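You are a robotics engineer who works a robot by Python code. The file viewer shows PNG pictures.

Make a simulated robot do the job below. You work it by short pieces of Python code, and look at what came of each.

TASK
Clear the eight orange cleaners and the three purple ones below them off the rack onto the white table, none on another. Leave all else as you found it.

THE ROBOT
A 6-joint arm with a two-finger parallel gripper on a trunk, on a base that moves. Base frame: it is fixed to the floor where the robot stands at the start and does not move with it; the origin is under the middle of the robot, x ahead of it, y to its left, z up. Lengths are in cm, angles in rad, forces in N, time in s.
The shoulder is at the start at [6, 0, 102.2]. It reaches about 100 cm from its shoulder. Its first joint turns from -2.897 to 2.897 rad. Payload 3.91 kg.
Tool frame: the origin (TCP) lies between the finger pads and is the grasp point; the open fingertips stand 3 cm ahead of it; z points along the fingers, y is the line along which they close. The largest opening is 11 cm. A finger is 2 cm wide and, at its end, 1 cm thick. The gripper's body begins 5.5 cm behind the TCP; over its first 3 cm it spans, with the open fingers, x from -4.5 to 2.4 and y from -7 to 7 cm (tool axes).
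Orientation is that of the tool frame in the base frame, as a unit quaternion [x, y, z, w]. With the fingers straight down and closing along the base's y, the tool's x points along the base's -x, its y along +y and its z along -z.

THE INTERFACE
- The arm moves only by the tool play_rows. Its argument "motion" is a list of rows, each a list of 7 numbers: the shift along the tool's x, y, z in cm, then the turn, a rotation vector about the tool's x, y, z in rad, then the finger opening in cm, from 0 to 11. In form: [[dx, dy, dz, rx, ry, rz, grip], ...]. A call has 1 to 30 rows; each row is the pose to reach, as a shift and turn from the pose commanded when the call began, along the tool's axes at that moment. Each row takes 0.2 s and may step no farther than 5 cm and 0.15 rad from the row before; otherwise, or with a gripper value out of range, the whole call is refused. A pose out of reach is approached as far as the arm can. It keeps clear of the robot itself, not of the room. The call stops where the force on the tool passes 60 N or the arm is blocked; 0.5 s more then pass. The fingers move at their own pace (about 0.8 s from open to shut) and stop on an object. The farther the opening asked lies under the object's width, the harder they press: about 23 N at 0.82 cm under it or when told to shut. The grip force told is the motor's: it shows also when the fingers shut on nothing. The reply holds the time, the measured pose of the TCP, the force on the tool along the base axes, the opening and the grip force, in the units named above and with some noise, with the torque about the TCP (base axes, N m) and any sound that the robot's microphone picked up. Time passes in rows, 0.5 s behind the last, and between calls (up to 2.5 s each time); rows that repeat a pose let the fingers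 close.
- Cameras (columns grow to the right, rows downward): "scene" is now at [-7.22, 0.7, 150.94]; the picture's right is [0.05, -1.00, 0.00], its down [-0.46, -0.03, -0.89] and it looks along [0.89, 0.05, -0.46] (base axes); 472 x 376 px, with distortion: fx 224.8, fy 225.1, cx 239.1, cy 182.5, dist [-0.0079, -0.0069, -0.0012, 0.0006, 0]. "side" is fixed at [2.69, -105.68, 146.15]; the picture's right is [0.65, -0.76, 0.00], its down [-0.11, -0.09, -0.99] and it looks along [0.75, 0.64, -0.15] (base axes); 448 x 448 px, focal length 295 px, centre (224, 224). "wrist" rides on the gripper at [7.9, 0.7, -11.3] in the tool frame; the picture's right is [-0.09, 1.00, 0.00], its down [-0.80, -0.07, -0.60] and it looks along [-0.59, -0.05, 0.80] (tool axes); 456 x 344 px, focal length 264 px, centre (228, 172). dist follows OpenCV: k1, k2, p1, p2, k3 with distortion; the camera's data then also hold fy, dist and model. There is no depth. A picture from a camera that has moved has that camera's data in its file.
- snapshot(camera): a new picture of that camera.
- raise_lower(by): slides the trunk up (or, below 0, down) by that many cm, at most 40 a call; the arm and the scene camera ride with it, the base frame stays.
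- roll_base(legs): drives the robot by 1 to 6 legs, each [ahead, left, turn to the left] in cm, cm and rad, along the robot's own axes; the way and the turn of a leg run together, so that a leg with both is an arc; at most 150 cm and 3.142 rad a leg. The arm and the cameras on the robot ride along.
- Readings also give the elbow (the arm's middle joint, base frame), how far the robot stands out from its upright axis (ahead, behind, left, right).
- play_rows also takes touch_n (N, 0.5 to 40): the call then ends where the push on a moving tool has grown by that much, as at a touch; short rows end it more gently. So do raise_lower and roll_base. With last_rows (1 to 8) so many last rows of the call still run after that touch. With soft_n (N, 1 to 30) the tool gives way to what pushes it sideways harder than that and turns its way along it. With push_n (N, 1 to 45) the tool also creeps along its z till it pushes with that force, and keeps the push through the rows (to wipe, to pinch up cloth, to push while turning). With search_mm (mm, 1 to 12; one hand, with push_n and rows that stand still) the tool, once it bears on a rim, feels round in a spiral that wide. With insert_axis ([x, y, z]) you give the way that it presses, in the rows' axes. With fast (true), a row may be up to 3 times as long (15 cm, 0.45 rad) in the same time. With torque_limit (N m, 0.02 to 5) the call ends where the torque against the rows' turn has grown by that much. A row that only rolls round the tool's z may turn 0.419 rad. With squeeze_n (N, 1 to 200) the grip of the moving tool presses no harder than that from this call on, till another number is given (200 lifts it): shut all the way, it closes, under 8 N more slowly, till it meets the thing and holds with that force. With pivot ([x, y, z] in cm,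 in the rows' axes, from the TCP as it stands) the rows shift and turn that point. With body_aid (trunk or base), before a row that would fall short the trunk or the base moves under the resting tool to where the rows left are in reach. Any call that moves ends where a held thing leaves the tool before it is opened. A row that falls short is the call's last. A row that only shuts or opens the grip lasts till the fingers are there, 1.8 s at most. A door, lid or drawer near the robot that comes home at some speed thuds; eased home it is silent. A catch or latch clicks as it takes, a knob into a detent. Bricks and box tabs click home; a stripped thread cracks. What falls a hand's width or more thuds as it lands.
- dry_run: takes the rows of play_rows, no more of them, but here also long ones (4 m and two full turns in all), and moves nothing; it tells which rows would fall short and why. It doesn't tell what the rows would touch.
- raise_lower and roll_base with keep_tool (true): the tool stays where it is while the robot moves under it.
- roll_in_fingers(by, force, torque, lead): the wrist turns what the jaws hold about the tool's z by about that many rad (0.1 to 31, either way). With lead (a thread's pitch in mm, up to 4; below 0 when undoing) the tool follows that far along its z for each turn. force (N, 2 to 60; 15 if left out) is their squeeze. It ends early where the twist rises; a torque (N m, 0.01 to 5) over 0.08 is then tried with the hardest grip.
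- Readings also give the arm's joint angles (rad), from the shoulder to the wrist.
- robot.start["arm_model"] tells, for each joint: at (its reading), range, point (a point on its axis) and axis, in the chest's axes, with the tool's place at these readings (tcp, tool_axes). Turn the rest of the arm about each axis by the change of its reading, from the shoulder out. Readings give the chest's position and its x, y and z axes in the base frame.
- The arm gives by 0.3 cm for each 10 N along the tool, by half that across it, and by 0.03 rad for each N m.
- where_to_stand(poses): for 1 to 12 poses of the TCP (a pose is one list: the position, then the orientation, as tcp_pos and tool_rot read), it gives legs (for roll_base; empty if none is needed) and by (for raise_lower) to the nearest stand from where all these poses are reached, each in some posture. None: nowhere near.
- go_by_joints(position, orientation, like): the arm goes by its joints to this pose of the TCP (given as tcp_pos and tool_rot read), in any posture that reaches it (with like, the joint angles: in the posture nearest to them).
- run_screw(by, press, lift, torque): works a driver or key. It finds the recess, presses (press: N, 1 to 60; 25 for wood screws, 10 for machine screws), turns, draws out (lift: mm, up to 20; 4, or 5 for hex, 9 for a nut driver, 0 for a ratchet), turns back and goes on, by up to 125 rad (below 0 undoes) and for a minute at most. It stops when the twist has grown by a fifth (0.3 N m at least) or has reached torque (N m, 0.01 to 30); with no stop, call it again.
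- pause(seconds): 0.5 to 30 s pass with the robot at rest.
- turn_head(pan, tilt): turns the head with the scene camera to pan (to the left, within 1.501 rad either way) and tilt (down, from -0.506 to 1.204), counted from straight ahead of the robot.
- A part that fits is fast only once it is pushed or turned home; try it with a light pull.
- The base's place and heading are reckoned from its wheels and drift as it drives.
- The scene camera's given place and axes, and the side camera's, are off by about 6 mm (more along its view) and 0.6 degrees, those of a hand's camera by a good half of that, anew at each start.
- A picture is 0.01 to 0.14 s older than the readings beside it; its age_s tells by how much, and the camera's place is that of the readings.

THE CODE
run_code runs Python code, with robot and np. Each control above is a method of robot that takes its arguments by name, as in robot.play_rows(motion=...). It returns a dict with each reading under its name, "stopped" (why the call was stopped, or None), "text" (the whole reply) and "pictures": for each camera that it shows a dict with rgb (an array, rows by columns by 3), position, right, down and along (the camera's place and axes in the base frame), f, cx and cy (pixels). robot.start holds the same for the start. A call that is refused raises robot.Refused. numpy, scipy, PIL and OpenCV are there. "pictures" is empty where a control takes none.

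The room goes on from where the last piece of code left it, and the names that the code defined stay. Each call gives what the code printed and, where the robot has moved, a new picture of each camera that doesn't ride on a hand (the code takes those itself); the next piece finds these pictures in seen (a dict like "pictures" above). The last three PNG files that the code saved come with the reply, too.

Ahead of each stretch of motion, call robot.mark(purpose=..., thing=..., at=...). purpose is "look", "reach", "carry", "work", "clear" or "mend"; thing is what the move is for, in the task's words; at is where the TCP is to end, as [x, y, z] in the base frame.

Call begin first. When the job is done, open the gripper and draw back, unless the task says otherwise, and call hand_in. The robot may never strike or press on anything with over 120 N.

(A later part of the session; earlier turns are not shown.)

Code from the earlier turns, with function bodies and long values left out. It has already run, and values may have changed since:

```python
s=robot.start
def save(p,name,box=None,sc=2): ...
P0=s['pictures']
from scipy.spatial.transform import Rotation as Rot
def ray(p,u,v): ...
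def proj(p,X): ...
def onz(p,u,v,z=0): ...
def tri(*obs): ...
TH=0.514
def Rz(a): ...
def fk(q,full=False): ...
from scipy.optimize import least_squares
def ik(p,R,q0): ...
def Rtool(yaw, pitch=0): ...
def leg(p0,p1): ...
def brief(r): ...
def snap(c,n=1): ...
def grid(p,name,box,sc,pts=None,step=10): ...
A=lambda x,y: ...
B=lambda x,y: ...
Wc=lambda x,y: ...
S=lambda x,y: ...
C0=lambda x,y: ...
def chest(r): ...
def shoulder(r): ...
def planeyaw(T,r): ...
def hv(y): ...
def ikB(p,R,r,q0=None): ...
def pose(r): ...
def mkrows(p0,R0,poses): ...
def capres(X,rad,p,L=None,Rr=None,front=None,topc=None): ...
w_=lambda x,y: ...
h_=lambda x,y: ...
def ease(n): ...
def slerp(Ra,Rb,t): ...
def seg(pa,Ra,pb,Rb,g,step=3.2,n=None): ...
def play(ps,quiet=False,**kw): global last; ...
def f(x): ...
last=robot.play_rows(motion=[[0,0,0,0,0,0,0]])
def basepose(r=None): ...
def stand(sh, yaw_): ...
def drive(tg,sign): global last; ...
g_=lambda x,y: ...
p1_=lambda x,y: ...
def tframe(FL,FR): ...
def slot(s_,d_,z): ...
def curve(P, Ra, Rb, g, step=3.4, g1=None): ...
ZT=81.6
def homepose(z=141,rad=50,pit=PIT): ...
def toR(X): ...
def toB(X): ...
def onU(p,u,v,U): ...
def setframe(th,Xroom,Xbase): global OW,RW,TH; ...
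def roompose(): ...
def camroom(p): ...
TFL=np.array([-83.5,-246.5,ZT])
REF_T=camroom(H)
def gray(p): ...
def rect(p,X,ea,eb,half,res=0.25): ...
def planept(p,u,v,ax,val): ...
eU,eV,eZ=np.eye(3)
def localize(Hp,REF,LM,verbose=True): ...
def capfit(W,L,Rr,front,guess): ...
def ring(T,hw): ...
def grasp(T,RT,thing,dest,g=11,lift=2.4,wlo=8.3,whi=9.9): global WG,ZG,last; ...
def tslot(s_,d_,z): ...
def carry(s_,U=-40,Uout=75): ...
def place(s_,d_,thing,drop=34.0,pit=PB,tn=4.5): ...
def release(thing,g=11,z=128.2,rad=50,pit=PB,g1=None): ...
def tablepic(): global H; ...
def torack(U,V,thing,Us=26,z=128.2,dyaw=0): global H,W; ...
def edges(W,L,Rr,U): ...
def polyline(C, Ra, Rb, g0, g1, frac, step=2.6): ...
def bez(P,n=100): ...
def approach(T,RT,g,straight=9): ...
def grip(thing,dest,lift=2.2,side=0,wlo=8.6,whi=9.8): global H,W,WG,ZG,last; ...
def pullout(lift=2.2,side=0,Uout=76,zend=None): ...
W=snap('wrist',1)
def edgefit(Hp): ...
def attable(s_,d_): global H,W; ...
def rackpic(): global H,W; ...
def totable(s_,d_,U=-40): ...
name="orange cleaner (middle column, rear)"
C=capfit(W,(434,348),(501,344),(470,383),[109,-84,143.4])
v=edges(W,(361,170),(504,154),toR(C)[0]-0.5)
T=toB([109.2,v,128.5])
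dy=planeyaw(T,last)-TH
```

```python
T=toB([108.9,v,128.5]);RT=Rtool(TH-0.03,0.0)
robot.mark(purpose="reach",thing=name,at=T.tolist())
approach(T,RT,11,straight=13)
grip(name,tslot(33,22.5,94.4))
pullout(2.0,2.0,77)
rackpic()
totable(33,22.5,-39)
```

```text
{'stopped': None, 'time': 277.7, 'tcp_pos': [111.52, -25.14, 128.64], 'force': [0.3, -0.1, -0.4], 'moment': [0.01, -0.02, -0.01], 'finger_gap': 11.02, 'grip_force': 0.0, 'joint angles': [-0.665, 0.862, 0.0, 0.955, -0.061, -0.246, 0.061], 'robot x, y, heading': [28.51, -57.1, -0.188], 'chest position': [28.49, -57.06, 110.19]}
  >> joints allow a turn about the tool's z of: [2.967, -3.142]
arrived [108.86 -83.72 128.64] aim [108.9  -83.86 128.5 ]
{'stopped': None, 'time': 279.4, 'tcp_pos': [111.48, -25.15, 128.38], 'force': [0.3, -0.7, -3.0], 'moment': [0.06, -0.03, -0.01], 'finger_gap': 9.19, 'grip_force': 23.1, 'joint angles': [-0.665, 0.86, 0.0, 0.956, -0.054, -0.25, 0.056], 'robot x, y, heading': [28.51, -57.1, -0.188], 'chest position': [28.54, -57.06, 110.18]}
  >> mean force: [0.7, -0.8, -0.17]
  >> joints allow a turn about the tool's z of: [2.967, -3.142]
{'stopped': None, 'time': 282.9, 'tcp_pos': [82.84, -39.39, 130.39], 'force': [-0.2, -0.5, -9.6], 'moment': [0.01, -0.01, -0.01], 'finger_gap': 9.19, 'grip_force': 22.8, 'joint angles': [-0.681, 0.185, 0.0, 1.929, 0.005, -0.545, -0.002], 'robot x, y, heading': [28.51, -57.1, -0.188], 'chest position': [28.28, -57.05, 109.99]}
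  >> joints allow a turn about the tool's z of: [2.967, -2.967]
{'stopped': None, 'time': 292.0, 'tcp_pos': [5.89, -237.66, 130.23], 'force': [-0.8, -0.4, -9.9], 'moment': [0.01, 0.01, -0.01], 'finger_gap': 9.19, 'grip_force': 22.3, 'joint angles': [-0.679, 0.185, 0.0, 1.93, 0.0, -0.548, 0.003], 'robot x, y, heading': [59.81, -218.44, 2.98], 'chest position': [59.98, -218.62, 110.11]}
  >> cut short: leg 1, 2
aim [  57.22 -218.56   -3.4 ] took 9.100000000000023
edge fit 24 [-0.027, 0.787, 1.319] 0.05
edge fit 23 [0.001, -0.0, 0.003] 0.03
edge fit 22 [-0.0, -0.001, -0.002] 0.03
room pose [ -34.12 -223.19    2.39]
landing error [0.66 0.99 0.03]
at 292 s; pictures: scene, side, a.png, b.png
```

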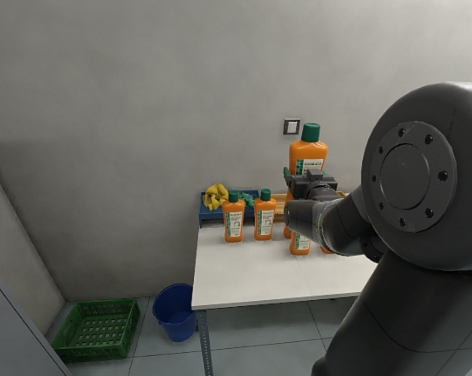

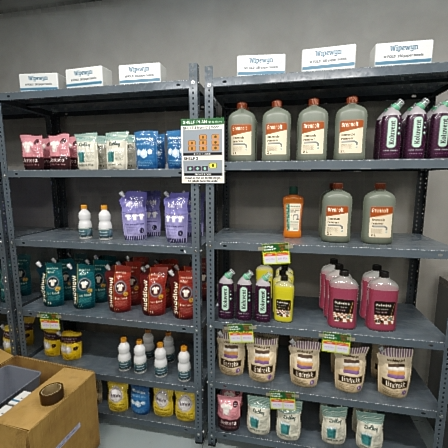

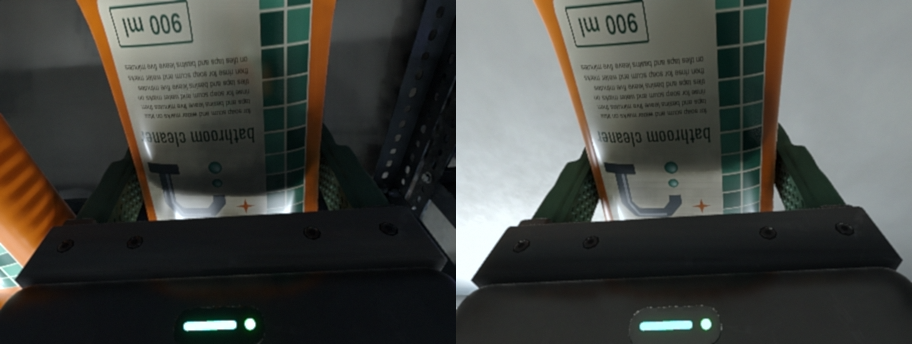

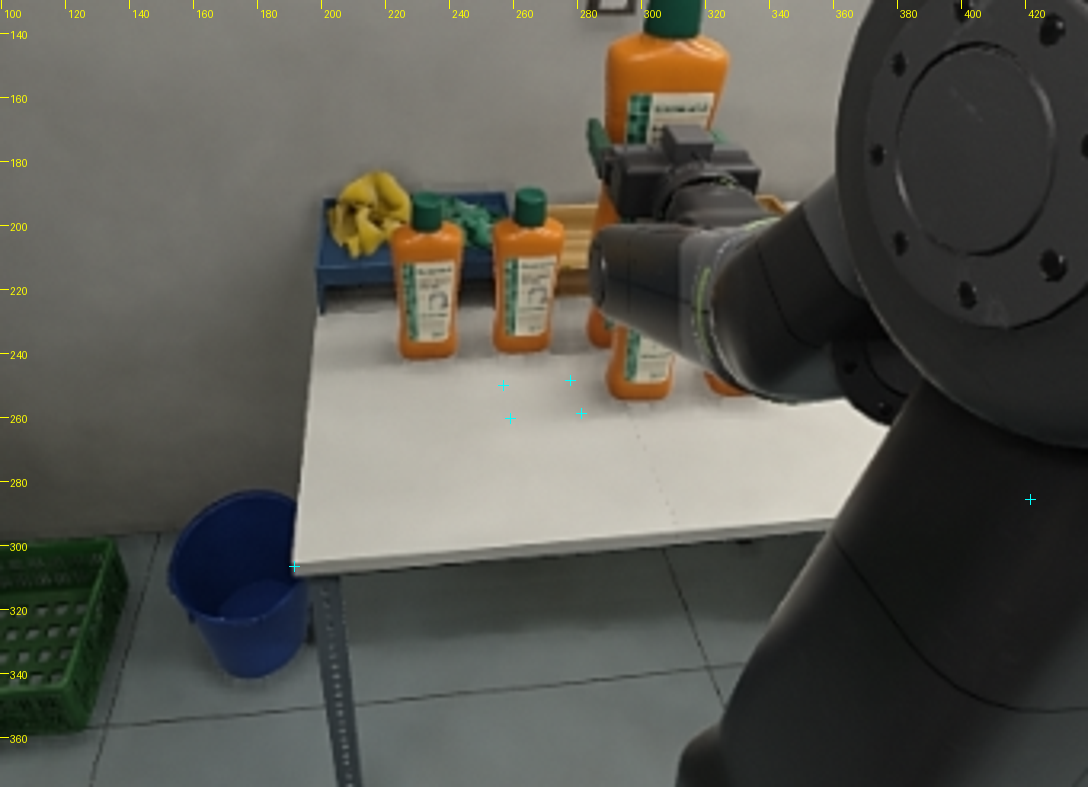

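```python
place(33,22.5,name,drop=34.1,pit=0.0);release(name,z=129.0,pit=0.03);tablepic()
```

```text
{'stopped': None, 'time': 295.7, 'tcp_pos': [-5.47, -250.29, 95.34], 'force': [-1.2, 0.1, -9.1], 'moment': [0.01, -0.02, 0.03], 'finger_gap': 9.19, 'grip_force': 23.0, 'joint angles': [-0.764, 1.187, 0.0, 1.562, 0.019, -1.18, -0.003], 'robot x, y, heading': [59.84, -218.4, 2.98], 'chest position': [59.94, -218.61, 110.11]}
  >> joints allow a turn about the tool's z of: [2.967, -2.967]
{'stopped': "stopped in row 6: the force on the tool changed by as much as was asked; the commanded pose now lies on the row's line, as far along as the tool got", 'time': 297.5, 'tcp_pos': [-5.49, -250.16, 94.37], 'force': [0.4, 0.4, -8.8], 'moment': [-0.01, 0.0, 0.01], 'finger_gap': 9.19, 'grip_force': 23.0, 'joint angles': [-0.763, 1.213, 0.0, 1.553, 0.016, -1.197, -0.002], 'robot x, y, heading': [59.84, -218.4, 2.98], 'chest position': [59.94, -218.61, 110.1]}
  >> joints allow a turn about the tool's z of: [2.967, -2.967]
  >> stopped in row 6: the force on the tool changed by as much as was asked; the commanded pose now lies on the row's line, as far along as the tool got
touch z 94.37 expected 94.28
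{'stopped': None, 'time': 299.0, 'tcp_pos': [-5.4, -250.19, 94.23], 'force': [0.4, -0.4, 0.1], 'moment': [-0.02, 0.0, 0.0], 'finger_gap': 10.97, 'grip_force': 0.0, 'joint angles': [-0.764, 1.215, 0.0, 1.552, 0.016, -1.197, -0.002], 'robot x, y, heading': [59.84, -218.4, 2.98], 'chest position': [60.02, -218.58, 110.11]}
  >> joints allow a turn about the tool's z of: [2.967, -2.967]
{'stopped': None, 'time': 302.4, 'tcp_pos': [9.7, -241.26, 128.92], 'force': [0.7, -0.4, 0.3], 'moment': [-0.04, 0.01, 0.03], 'finger_gap': 10.97, 'grip_force': 0.0, 'joint angles': [-0.782, 0.161, 0.0, 1.983, 0.017, -0.545, -0.019], 'robot x, y, heading': [59.84, -218.4, 2.98], 'chest position': [60.22, -218.49, 110.1]}
  >> joints allow a turn about the tool's z of: [2.967, -2.967]
at 302 s; pictures: scene, side, c.png
```

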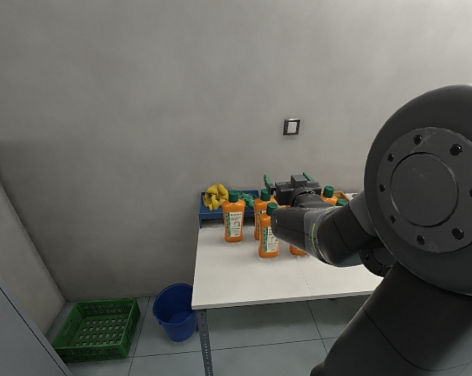

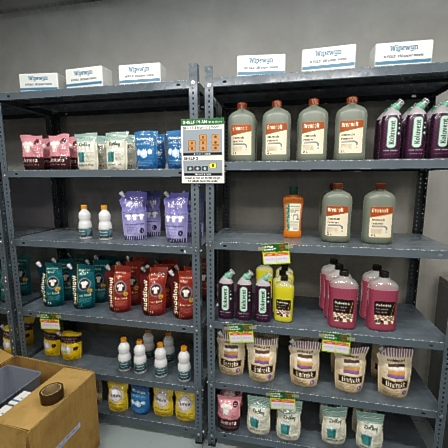

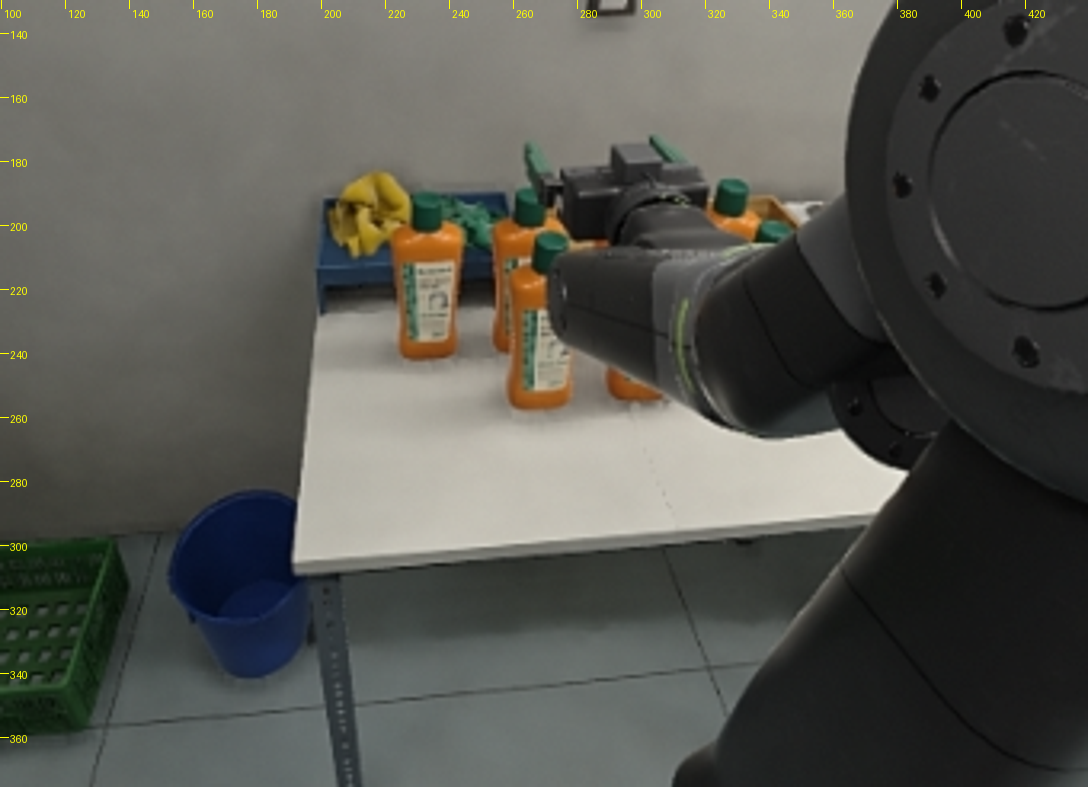

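```python
name="orange cleaner (right column, rear)"
BIAS=np.array([-0.3,-1.5,0.015])
torack(109.3,-100.05,name,Us=31.5,z=129)
H=snap('scene',5);HP=camroom(H)
grid(H,'b.png',(160,190,300,310),8,None,10)
```

```text
{'stopped': None, 'time': 311.0, 'tcp_pos': [91.34, -54.1, 128.92], 'force': [-0.1, 0.1, -0.6], 'moment': [0.01, 0.0, 0.02], 'finger_gap': 10.97, 'grip_force': 0.0, 'joint angles': [-0.782, 0.161, 0.0, 1.983, 0.017, -0.545, -0.019], 'robot x, y, heading': [38.95, -71.44, -0.265], 'chest position': [38.82, -71.49, 110.15]}
  >> cut short: leg 1, 2
aim [ 35.93 -71.56   6.08] took 8.600000000000023
loc 18 [ 0.02 -0.91  1.57] [0.2 0.3 0.3 0.4 0.6 1.5 1.3 0.5 0.3 0.9 0.2 0.3 0.2 0.3 0.5 0.2 0.4 0.1]
loc 18 [-0.    0.02  0.01] [0.  0.1 0.  0.1 0.1 1.3 1.3 0.1 0.1 0.7 0.  0.1 0.3 0.  0.1 0.  0.3 0. ]
room pose [ 26.72 -89.96  -0.8 ] -0.796
landing error [-0.56 -0.59 -0.02] tcp [  80.67 -101.56  128.92]
at 311 s; pictures: scene, side, a.png, b.png
```

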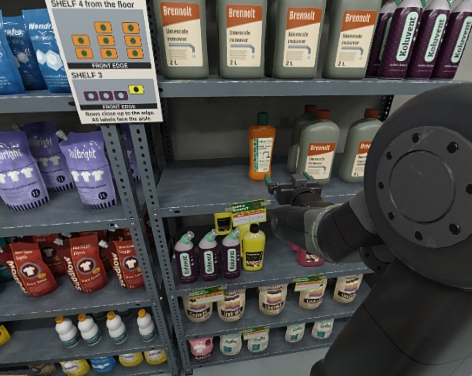

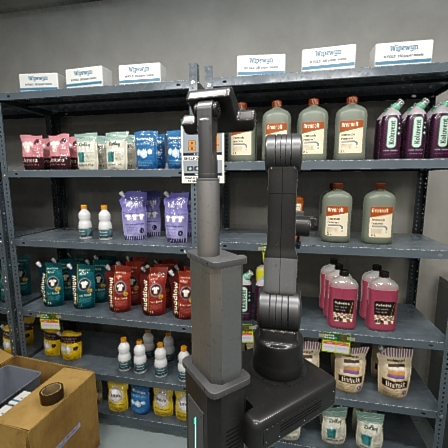

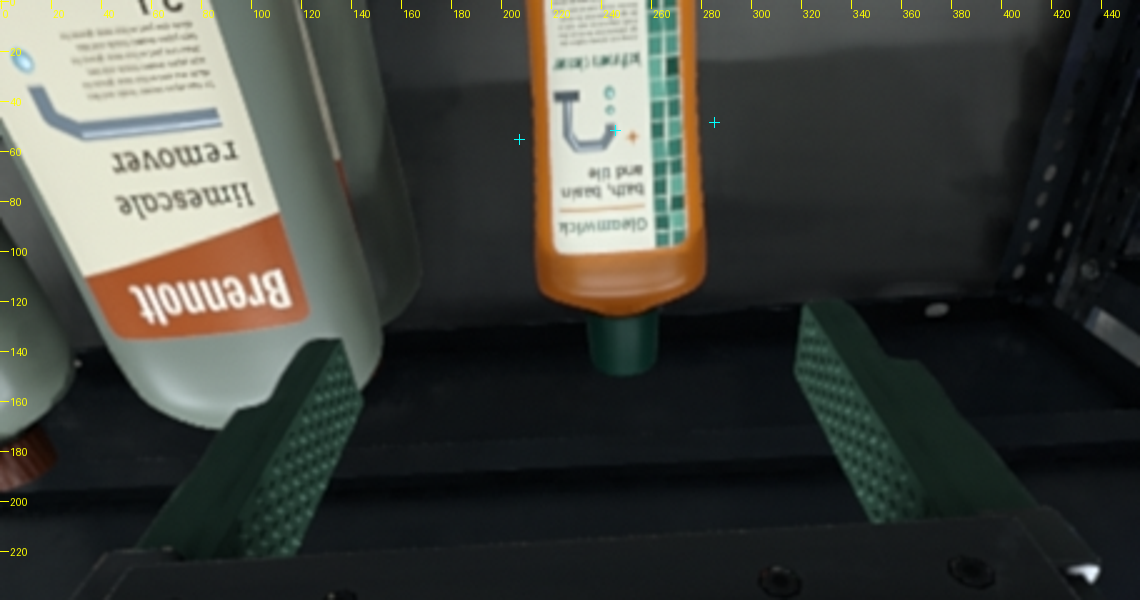

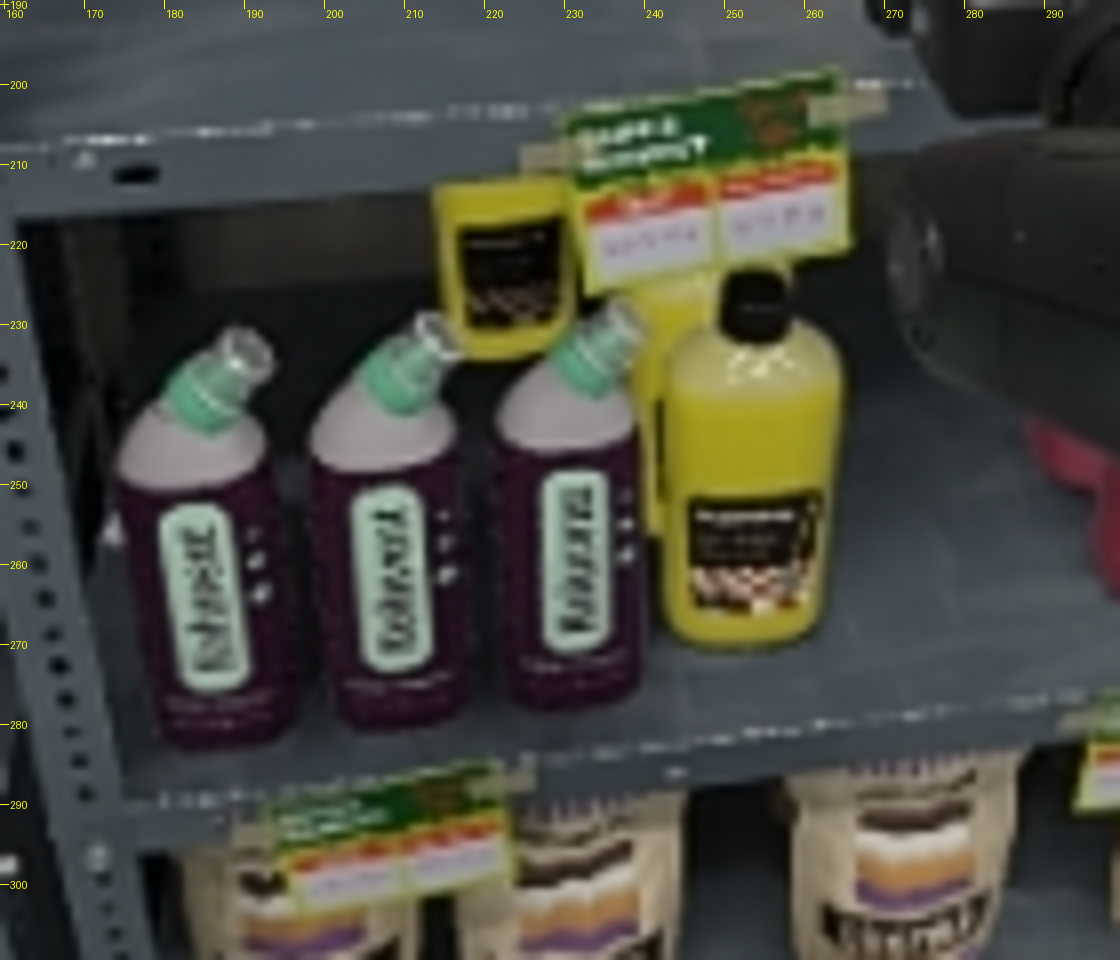

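```python
C=capfit(W,(587,340),(658,338),(624,378),[109,-100,143.4])
v=edges(W,(533,138),(700,123),toR(C)[0]-0.5)
assert abs(v+100.05)<0.5 and abs(toR(C)[0]-109.2)<1
T=toB([toR(C)[0],v,128.9]);RT=Rtool(TH,0.04)
robot.mark(purpose="reach",thing=name,at=T.tolist())
approach(T,RT,11,straight=18)
grip(name,tslot(18,22.5,94.8))
pullout(2.4,0,79)
rackpic()
totable(18,22.5,-38)
```

```text
cap [ 108.36 -100.16  143.39] [ 0.12  0.12 -0.02 -0.02]
edges [ 107.86 -104.55  128.79] [107.86 -95.5  128.76] mid -100.02292528045086 w 9.04519595261739
{'stopped': None, 'time': 313.6, 'tcp_pos': [114.65, -38.67, 129.07], 'force': [0.1, 0.1, -0.4], 'moment': [-0.02, 0.01, 0.01], 'finger_gap': 10.97, 'grip_force': 0.0, 'joint angles': [-0.81, 0.712, 0.0, 1.164, 0.054, -0.269, -0.054], 'robot x, y, heading': [38.96, -71.44, -0.265], 'chest position': [39.0, -71.35, 110.1]}
  >> joints allow a turn about the tool's z of: [2.967, -2.967]
arrived [ 108.59 -100.06  129.07] aim [ 108.36 -100.02  128.9 ]
{'stopped': None, 'time': 314.6, 'tcp_pos': [114.7, -38.54, 129.24], 'force': [0.0, 0.0, 1.0], 'moment': [-0.01, -0.02, -0.13], 'finger_gap': 9.29, 'grip_force': 23.6, 'joint angles': [-0.812, 0.712, 0.0, 1.161, 0.058, -0.265, -0.058], 'robot x, y, heading': [38.96, -71.44, -0.267], 'chest position': [39.0, -71.36, 110.1]}
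  >> mean force: [0.26, -0.17, 0.31]
  >> joints allow a turn about the tool's z of: [2.967, -2.967]
{'stopped': None, 'time': 317.7, 'tcp_pos': [88.84, -53.94, 131.42], 'force': [-0.1, -0.1, -9.8], 'moment': [0.02, 0.0, 0.02], 'finger_gap': 9.29, 'grip_force': 23.1, 'joint angles': [-0.819, 0.056, 0.0, 1.984, 0.056, -0.429, -0.052], 'robot x, y, heading': [38.96, -71.44, -0.265], 'chest position': [38.96, -71.44, 110.12]}
  >> joints allow a turn about the tool's z of: [2.967, -2.967]
{'stopped': None, 'time': 326.9, 'tcp_pos': [18.44, -252.17, 131.22], 'force': [-0.8, 0.3, -9.0], 'moment': [0.02, 0.02, 0.0], 'finger_gap': 9.29, 'grip_force': 22.8, 'joint angles': [-0.82, 0.056, 0.0, 1.984, 0.056, -0.429, -0.054], 'robot x, y, heading': [66.63, -228.25, 2.995], 'chest position': [66.02, -228.72, 110.15]}
  >> cut short: leg 1, 2
aim [  62.4  -230.74   -3.39] took 9.199999999999989
edge fit 22 [-0.037, 0.18, -1.124] 0.06
edge fit 21 [-0.0, 1.221, 0.828] 0.03
edge fit 21 [0.001, 0.004, 0.006] 0.02
room pose [ -32.17 -235.79    2.4 ]
landing error [1.61 3.39 0.04]
at 327 s; pictures: scene, side, a.png, b.png
```

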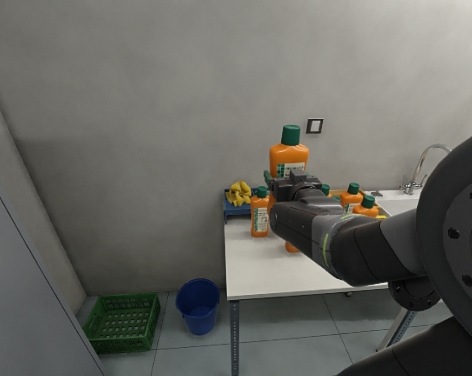

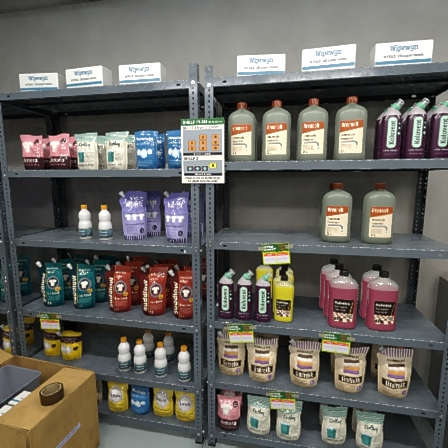

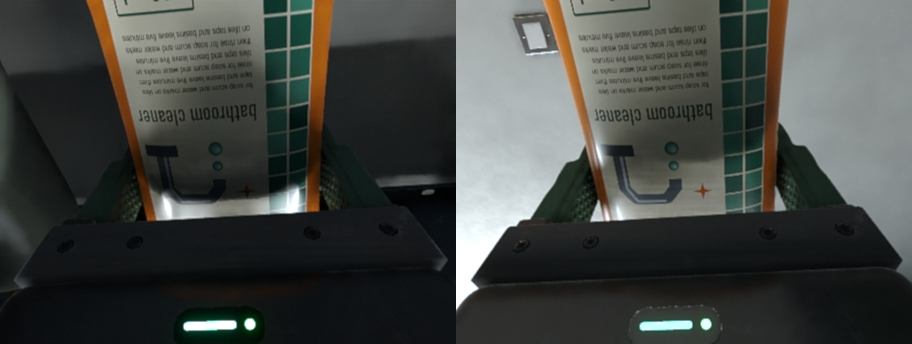

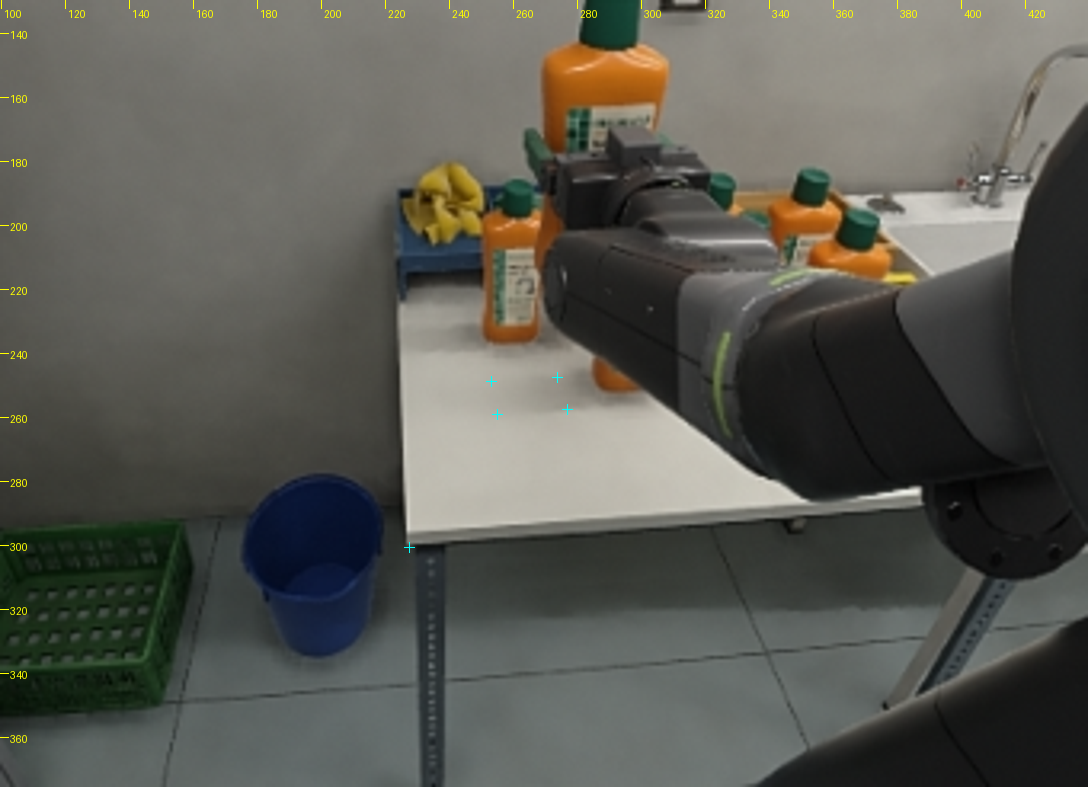

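```python
cur=camroom(H)
for k in (20,40,60):
    X=tslot(k,0,ZT)
    print(rect(REF_T,X,eV,eU,3).mean(2)[:,4:-4].mean(1).round().astype(int));print(rect(cur,X,eV,eU,3).mean(2)[:,4:-4].mean(1).round().astype(int))
def edgefit(Hp):
    for it,srch in enumerate((9,3,2)):
        cur=camroom(Hp);obs=[]
        for X,ax in [(tslot(k,0,ZT),0) for k in range(14,80,5)]+[(tslot(0,k,ZT),1) for k in range(5,42,4)]:
            t=rect(REF_T,X,eV,eU,3).mean(2);im=rect(cur,X,eV,eU,3+srch).mean(2);n=int(srch*4)
            if ax==0: t=t[:,4:-4].mean(1);im=im[:,n+4:-n-4].mean(1);sg=-1
            else: t=t[6:-6].mean(0);im=im[n+6:-n-6].mean(0);sg=1
            def pk(v):
                g=sg*np.gradient(v);i=int(np.argmax(g));gm=g[i]
                if ax==0:   # take the top's edge: the first of the two drops
                    for j in range(max(1,i-9),i):
                        if g[j]>0.45*gm and g[j]>=g[j-1] and g[j]>=g[j+1]: i=j;break
                lo,hi=max(0,i-2),min(len(g),i+3);w=np.clip(g[lo:hi],0,None)
                return ((np.arange(lo,hi)*w).sum()/(w.sum()+1e-9)-(len(v)-1)/2)*.25,gm
            a_,_=pk(t);b_,gm=pk(im)
            if gm>6:
                Y=X.copy();Y[ax]+=b_-a_;obs.append((X,toB(Y),ax))
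        c=tslot(25,12,ZT);cb=toB(c)
        def f(x): return np.array([((Y-cb-[x[1],x[2],0])@Rz(TH+x[0])+c-X)[ax] for X,Y,ax in obs])
        o=least_squares(f,[0,0,0],loss='soft_l1',f_scale=0.2,x_scale=[.02,1,1]);o=least_squares(f,o.x,loss='cauchy',f_scale=0.2,x_scale=[.02,1,1])
        setframe(TH+o.x[0],c,cb+[o.x[1],o.x[2],0]);print('edge fit',len(obs),o.x.round(3).tolist(),np.median(abs(o.fun)).round(2))
    print('room pose',roompose());return len(obs),np.median(abs(o.fun))
attable(18,22.5)
print([ (TFL-toR(onz(H,100+x/3.2,130+y/3.2,ZT)))*[1,-1,0] for x,y in [(511,343),(622,392)]])
```

```text
[192 192 192 192 191 191 191 191 191 193 197 191 153 114 111 117 124 115  73  50  56  58  59  60  60]
[180 180 182 186 182 156 121 105 107 112 113  97  65  38  35  46  48  48  48  48  48  49  49  50  50]
[200 200 201 200 200 201 201 201 201 202 208 206 165 116 109 118 125 110  73  50  47  50  51  51  52]
[194 195 196 199 197 180 148 119 111 115 122 123  91  45  34  47  51  51  51  52  52  52  52  52  52]
[204 205 205 205 206 206 206 206 206 208 212 213 183 133 112 119 126 119  84  54  49  52  54  54  54]
[ 22  25  46 109 185 216 185 140 119 121 130 133 106  57  36  46  52  51  51  51  52  52  52  52  53]
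edge fit 22 [-0.002, -1.307, -0.907] 0.03
edge fit 21 [-0.0, -0.002, -0.007] 0.03
edge fit 21 [-0.0, 0.001, -0.0] 0.03
room pose [ -30.54 -235.58    2.4 ]
[array([31.78, 17.46,  0.  ]), array([20.1 , 31.89,  0.  ])]
at 327 s; pictures: a.png, b.png
```

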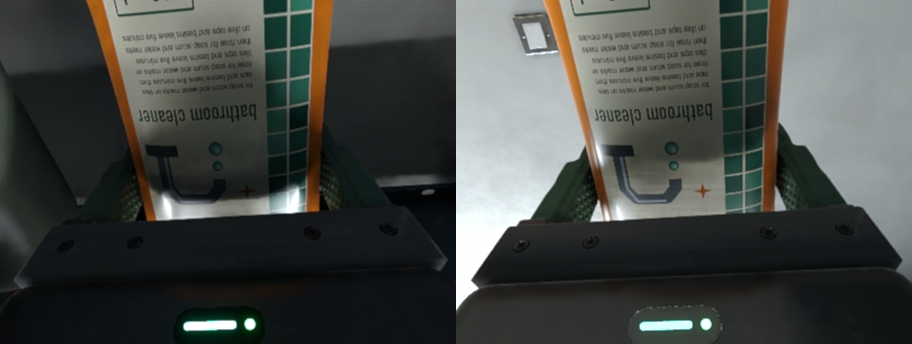

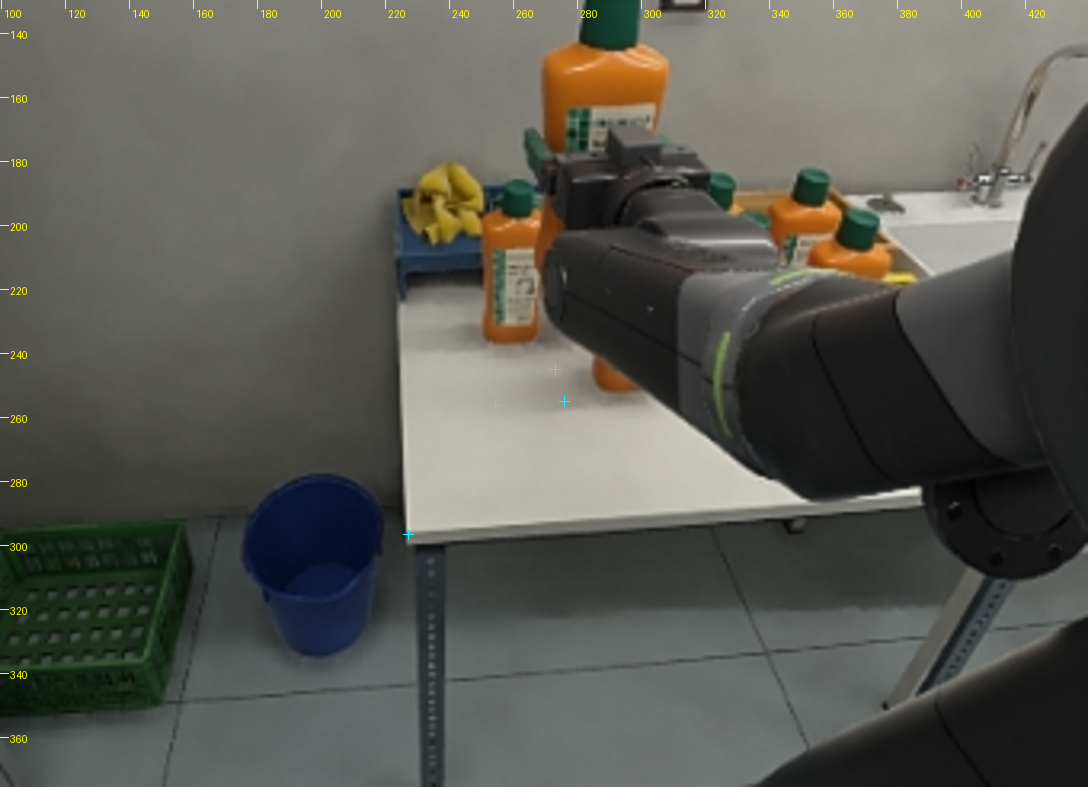

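```python
PP=0.15
place(18,22.5,name,drop=34.1,pit=0.04)
ph,Rh=homepose(95,50,PP);p0,R0=pose(last)
d=robot.dry_run(motion=mkrows(p0,R0,seg(p0,R0,ph,Rh,11)))['text'];print(d);assert 'every row' in d
release(name,z=95,pit=PP,g1=8.5);tablepic()
# finger shape from an earlier hand picture (opening 8.01)
ct=dict(position=np.array([7.9,0.7,-11.3]),f=264.2,cx=228,cy=172)
R_=Rot.from_quat(s['tool_rot']).as_matrix()
for k in('right','down','along'): ct[k]=R_.T@P0['wrist'][k]
for x in (0.6,1.0):
    print(x,[planept(ct,u/2.5,v/2.5,0,x)[1:] for u,v in [(739,308),(780,307),(800,335),(812,365),(845,369),(895,440),(933,512)]])
```

```text
{'stopped': None, 'time': 330.1, 'tcp_pos': [-0.02, -264.61, 96.26], 'force': [1.7, -0.1, -9.7], 'moment': [0.0, 0.0, 0.01], 'finger_gap': 9.29, 'grip_force': 22.8, 'joint angles': [-0.803, 1.164, 0.0, 1.496, 0.073, -1.054, -0.03], 'robot x, y, heading': [66.63, -228.25, 2.995], 'chest position': [65.85, -228.81, 110.16]}
  >> joints allow a turn about the tool's z of: [2.967, -2.967]
{'stopped': "stopped in row 7: the force on the tool changed by as much as was asked; the commanded pose now lies on the row's line, as far along as the tool got", 'time': 331.9, 'tcp_pos': [-0.22, -264.44, 95.13], 'force': [0.3, 0.5, -8.1], 'moment': [0.01, 0.05, 0.01], 'finger_gap': 9.29, 'grip_force': 23.3, 'joint angles': [-0.801, 1.194, 0.0, 1.484, 0.07, -1.072, -0.028], 'robot x, y, heading': [66.63, -228.25, 2.995], 'chest position': [65.87, -228.81, 110.15]}
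  >> joints allow a turn about the tool's z of: [2.967, -2.967]
  >> stopped in row 7: the force on the tool changed by as much as was asked; the commanded pose now lies on the row's line, as far along as the tool got
touch z 95.13 expected 95.14000000000001
every row is in reach
{'stopped': None, 'time': 332.9, 'tcp_pos': [-0.13, -264.37, 94.95], 'force': [0.2, -0.9, 0.2], 'moment': [-0.01, -0.01, -0.03], 'finger_gap': 10.99, 'grip_force': 0.0, 'joint angles': [-0.801, 1.196, 0.0, 1.482, 0.07, -1.072, -0.028], 'robot x, y, heading': [66.63, -228.25, 2.995], 'chest position': [65.95, -228.8, 110.11]}
  >> joints allow a turn about the tool's z of: [2.967, -2.967]
{'stopped': None, 'time': 334.7, 'tcp_pos': [15.75, -252.25, 95.24], 'force': [-0.2, 0.6, -0.3], 'moment': [0.0, -0.02, 0.01], 'finger_gap': 8.48, 'grip_force': 0.0, 'joint angles': [-0.784, 1.101, 0.0, 2.075, 0.016, -1.459, 0.002], 'robot x, y, heading': [66.63, -228.25, 2.995], 'chest position': [65.99, -228.76, 110.11]}
  >> joints allow a turn about the tool's z of: [2.967, -2.967]
0.6 [array([4.05, 2.95]), array([4.98, 2.83]), array([5.06, 1.45]), array([4.95, 0.21]), array([ 5.53, -0.03]), array([ 5.6 , -2.36]), array([ 5.48, -4.11])]
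1.0 [array([3.86, 2.17]), array([4.74, 2.06]), array([4.82, 0.76]), array([ 4.72, -0.42]), array([ 5.26, -0.65]), array([ 5.33, -2.85]), array([ 5.22, -4.51])]
at 335 s; pictures: scene, side, c.png
```

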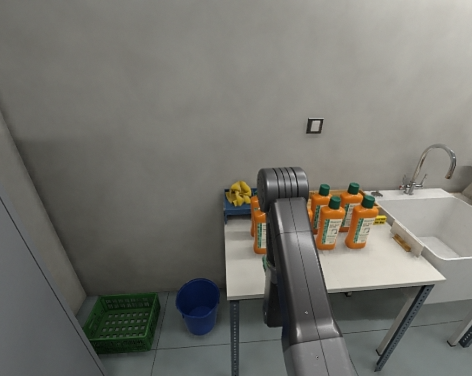

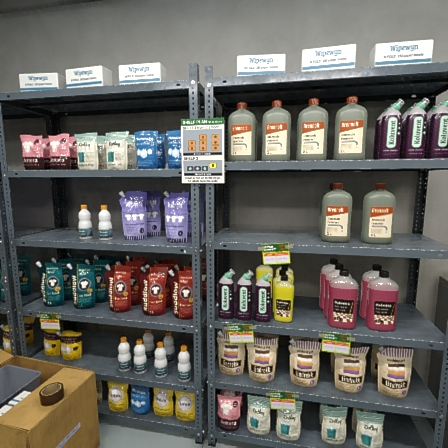

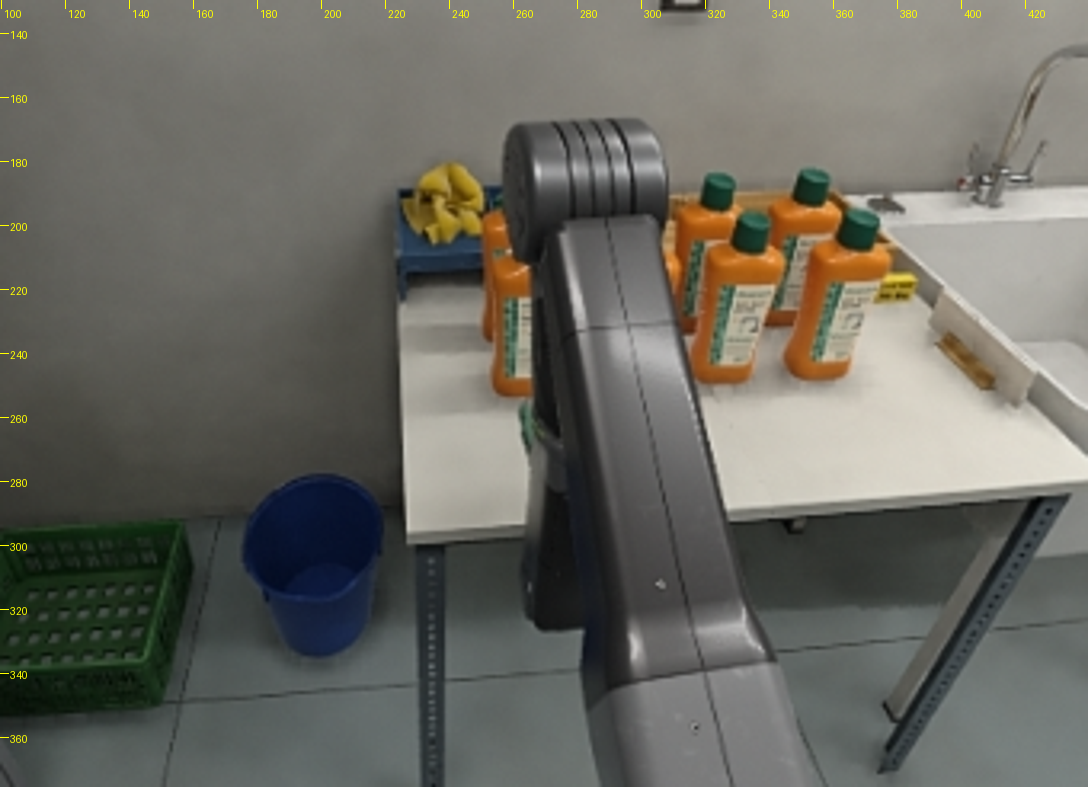

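```python
name="purple cleaner (middle)"
torack(95.0,-76.1,name,Us=25,z=87.5)
grid(H,'b.png',(160,160,340,330),5,None,10)
```

```text
{'stopped': None, 'time': 344.7, 'tcp_pos': [65.13, -38.1, 95.13], 'force': [0.2, 0.2, -0.3], 'moment': [-0.01, -0.01, 0.01], 'finger_gap': 8.48, 'grip_force': 0.1, 'joint angles': [-0.782, 1.101, 0.0, 2.075, 0.014, -1.461, 0.002], 'robot x, y, heading': [13.23, -57.04, -0.235], 'chest position': [13.03, -56.82, 110.02]}
  >> cut short: leg 1, 2
aim [ 13.91 -56.84   6.08] took 10.0
loc 15 [-0.02  4.22  1.1 ] [ 0.7  0.6  0.2  1.6  0.9  2.   0.7  0.9 12.7  0.8  0.3  0.3  0.5  0.7  0.2]
loc 15 [-0.    0.07 -0.01] [ 0.1  0.6  0.1  0.7  0.7  0.8  0.7  0.8 10.6  0.7  0.1  0.7  0.5  0.9  0.4]
room pose [ 16.65 -65.48  -0.76] -0.759
landing error [-4.13 -0.06  0.02] tcp [ 71.07 -75.04  95.13]
at 345 s; pictures: scene, side, a.png, b.png
```

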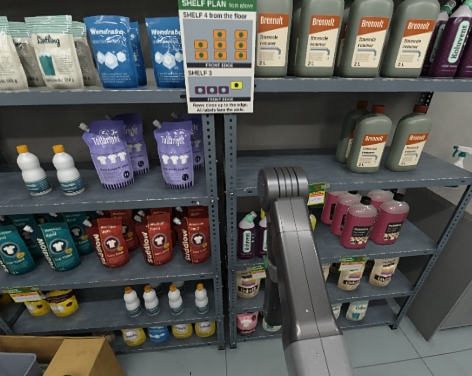

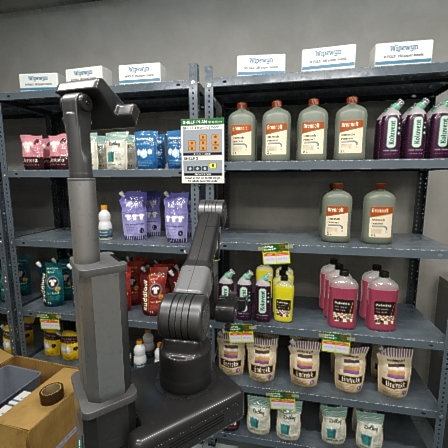

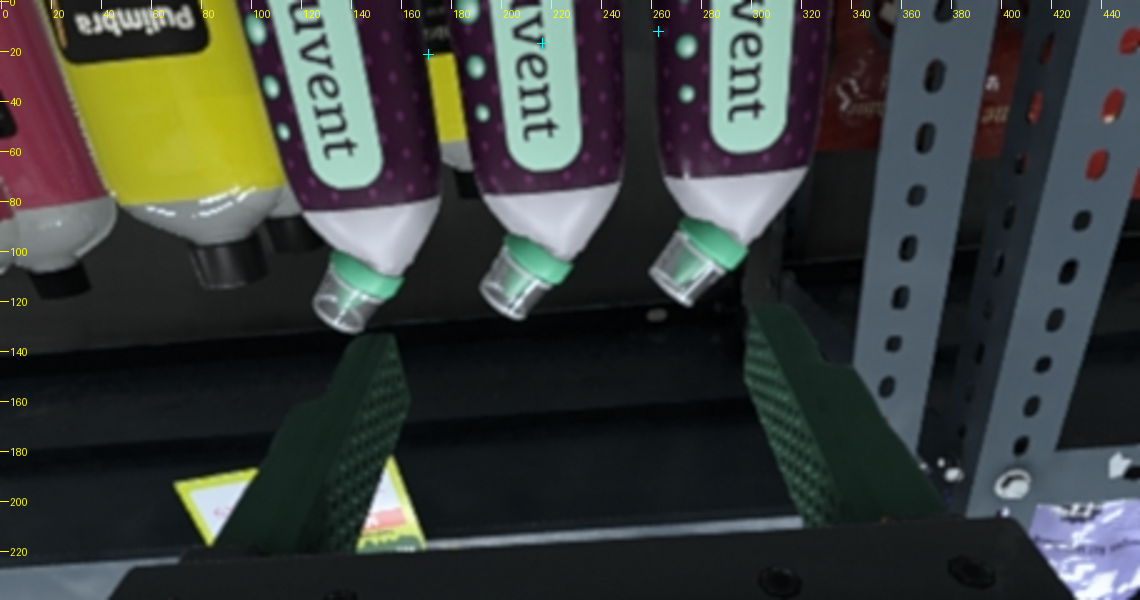

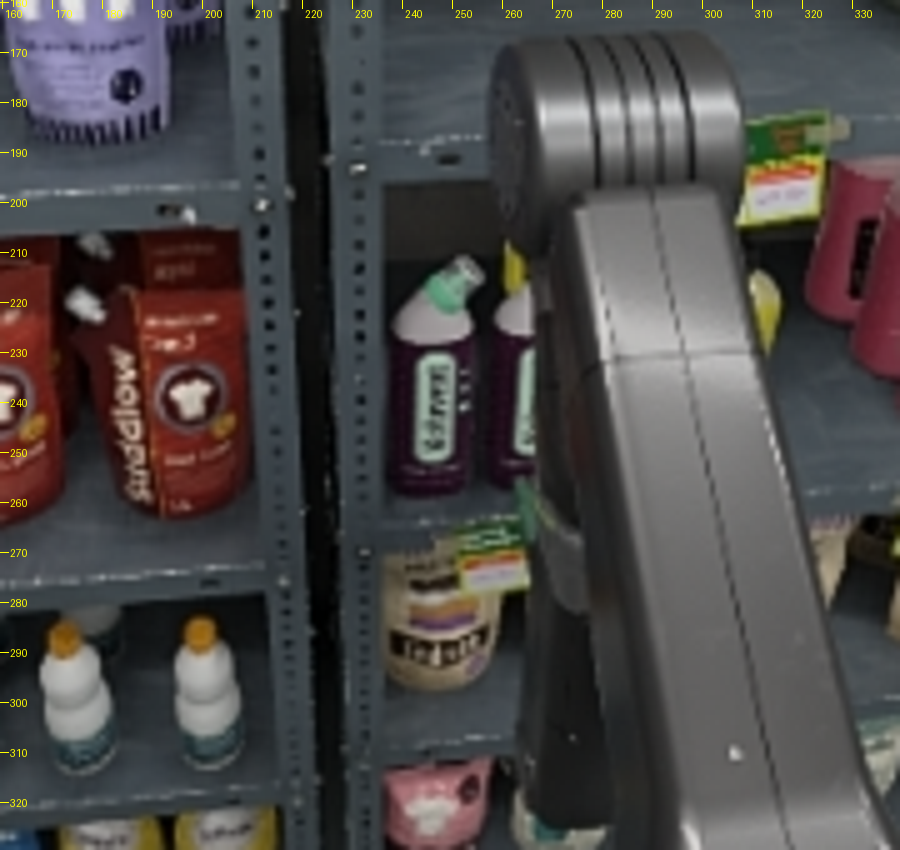

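```python
WA=W
v=edges(W,(453,40),(621,30),94.6)
edges(W,(655,30),(828,20),94.6)
print('p3 left',onU(W,*w_(427,50),94.6),'post',onU(W,*w_(893,30),90))
RT=Rtool(TH,PP);pre=toB([85.5,v,86.5])
robot.mark(purpose="reach",thing=name,at=toB([94,v,86.5]).tolist())
p0,R0=pose(last)
play(curve([p0,pre-6*hv(TH),pre],R0,RT,8.5))
W=snap('wrist',4);WB=W
W['rgb']=(255*(W['rgb']/255.)**0.7).astype(np.uint8)
grid(W,'a.png',(0,0,456,240),2.5,proj(W,ring(toB([94.8,v,86.5]),4.25)),20)
```

```text
edges [ 94.6  -80.19  87.07] [ 94.6  -72.31  87.37] mid -76.2478364323147 w 7.876128307363473
edges [ 94.6  -70.73  87.51] [ 94.6  -62.76  87.81] mid -66.74733538509477 w 7.970824686971824
p3 left [ 94.6  -81.48  87.37] post [ 90.   -61.62  88.56]
{'stopped': None, 'time': 346.3, 'tcp_pos': [78.22, -31.89, 86.32], 'force': [0.1, -1.1, -0.3], 'moment': [0.01, 0.0, -0.01], 'finger_gap': 8.48, 'grip_force': 0.1, 'joint angles': [-0.75, 1.318, 0.0, 1.58, -0.019, -1.183, 0.007], 'robot x, y, heading': [13.24, -57.04, -0.235], 'chest position': [13.05, -56.78, 110.02]}
  >> joints allow a turn about the tool's z of: [2.967, -2.967]
at 346 s; pictures: scene, side, a.png
```

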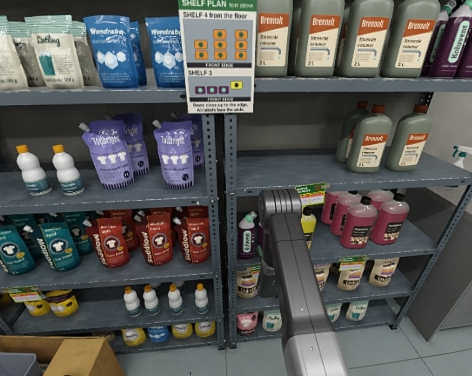

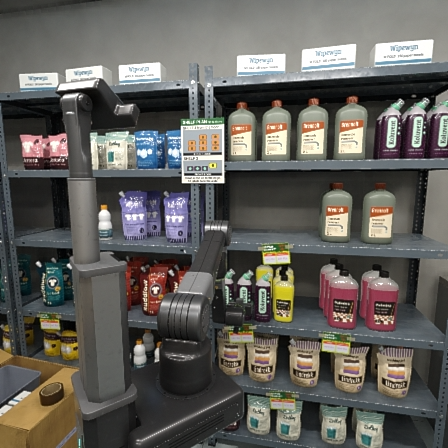

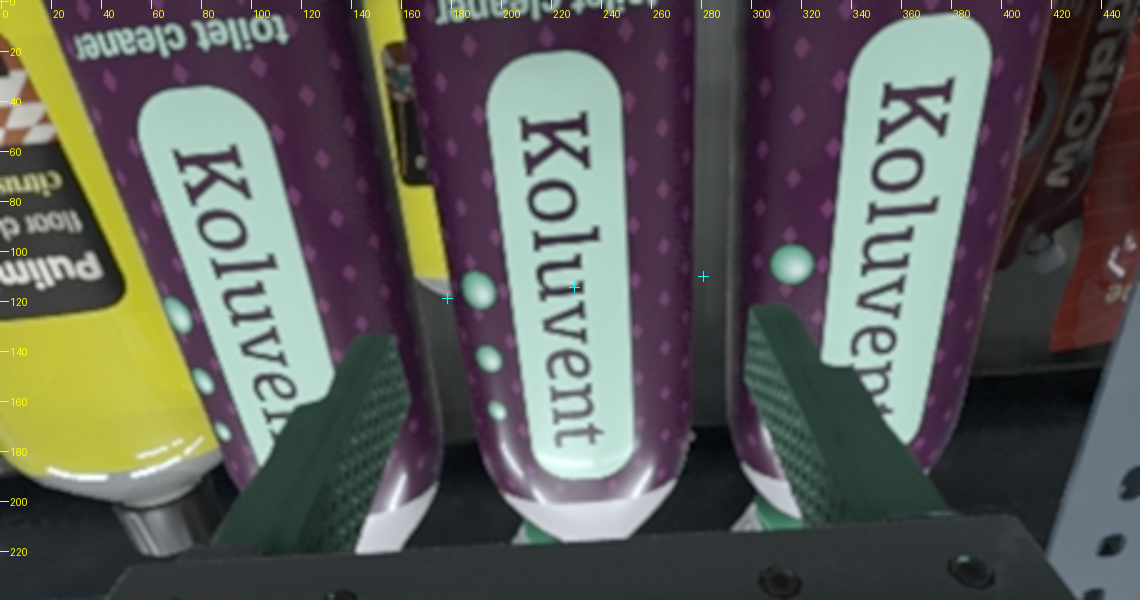

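```python
for n,a_,b_ in [('p2 label top',(545,171),(582,479)),('p2 d3',(483,113),(497,411)),('p2 d2',(476,67),(488,358)),('p3 d2',(272,88),(204,381)),('p3 d3',(283,131),(223,431)),('yellow label',(205,48),(120,301)),('yellow cap',(236,288),(165,556))]:
    X,e=tri((WA,*w_(*a_)),(WB,*w_(*b_)));print(n,toR(X),e)
RA,RB_=camroom(WA),camroom(WB)
def support(n,a_,b_,m):
    q=m/(m-1);return (abs(n[1]*a_)**q+abs(n[0]*b_)**q)**(1/q)
tang=[(1,RA,(453,40)),(1,RA,(621,30)),(0,RA,(655,30)),(0,RA,(828,20)),(2,RA,(427,50)),(2,RA,(265,120)),(1,RB_,(452,290)),(1,RB_,(694,275)),(0,RB_,(733,275)),(0,RB_,(990,270)),(2,RB_,(411,260)),(2,RB_,(140,255))]
def f(x):
    res=[]
    for i,p,q in tang:
        o_,d=ray(p,*w_(*q));h=d[:2]/np.linalg.norm(d[:2]);n=np.array([-h[1],h[0]])
        res.append(abs(n@(x[2*i:2*i+2]-o_[:2]))-support(n,x[6],x[7],3.5))
    return np.r_[res,0.3*(x[7]-2.9),0.05*(x[0]-x[2]),0.05*(x[4]-x[2])]
o=least_squares(f,[95,-66.6,95,-76.2,95,-85.8,3.85,2.9]);print(o.x,o.fun);PF=o.x
print('tcp',toR(last['tcp_pos']),'yaw',np.arctan2(*pose(last)[1][1::-1,2])-TH)
print('yellow',toR(tri((WA,*w_(228,270)),(WB,*w_(160,530)))[0]))
print('HP base fronts',[planept(HP,160+x/8,190+y/8,2,73.2) for x,y in [(228,750),(400,728),(575,710),(745,648),(600,742)]])
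grid(W,'a.png',(140,70,320,160),6,proj(W,ring(toB([94.8,v,86.5]),4.25)+ring(toB([94.8,v,86.5]),5.25)),10)
```

```text
p2 label top [ 93.2  -76.45  93.03] [0.04 0.04]
p2 d3 [ 93.47 -79.14  90.22] [0.04 0.04]
p2 d2 [ 93.52 -79.18  88.29] [0.04 0.04]
p3 d2 [ 93.54 -88.86  88.3 ] [0.01 0.01]
p3 d3 [ 93.44 -88.82  90.16] [0.01 0.01]
yellow label [ 96.9  -93.05  86.19] [0. 0.]
yellow cap [ 97.41 -96.03  98.33] [0.25 0.25]
[ 96.52 -66.45  95.71 -76.26  95.71 -85.92   3.99   2.84] [-0.02 -0.01  0.   -0.04  0.06  0.08  0.02  0.01 -0.04  0.   -0.03 -0.05 -0.02  0.04  0.  ]
tcp [ 85.51 -76.21  86.32] yaw 0.005910795736268182
yellow [ 98.33 -96.56  97.47]
HP base fronts [array([ 93.94, -66.23,  73.2 ]), array([ 94.09, -75.7 ,  73.2 ]), array([ 93.94, -85.55,  73.2 ]), array([ 96.87, -95.93,  73.2 ]), array([ 91.64, -86.69,  73.2 ])]
at 346 s; pictures: a.png
```

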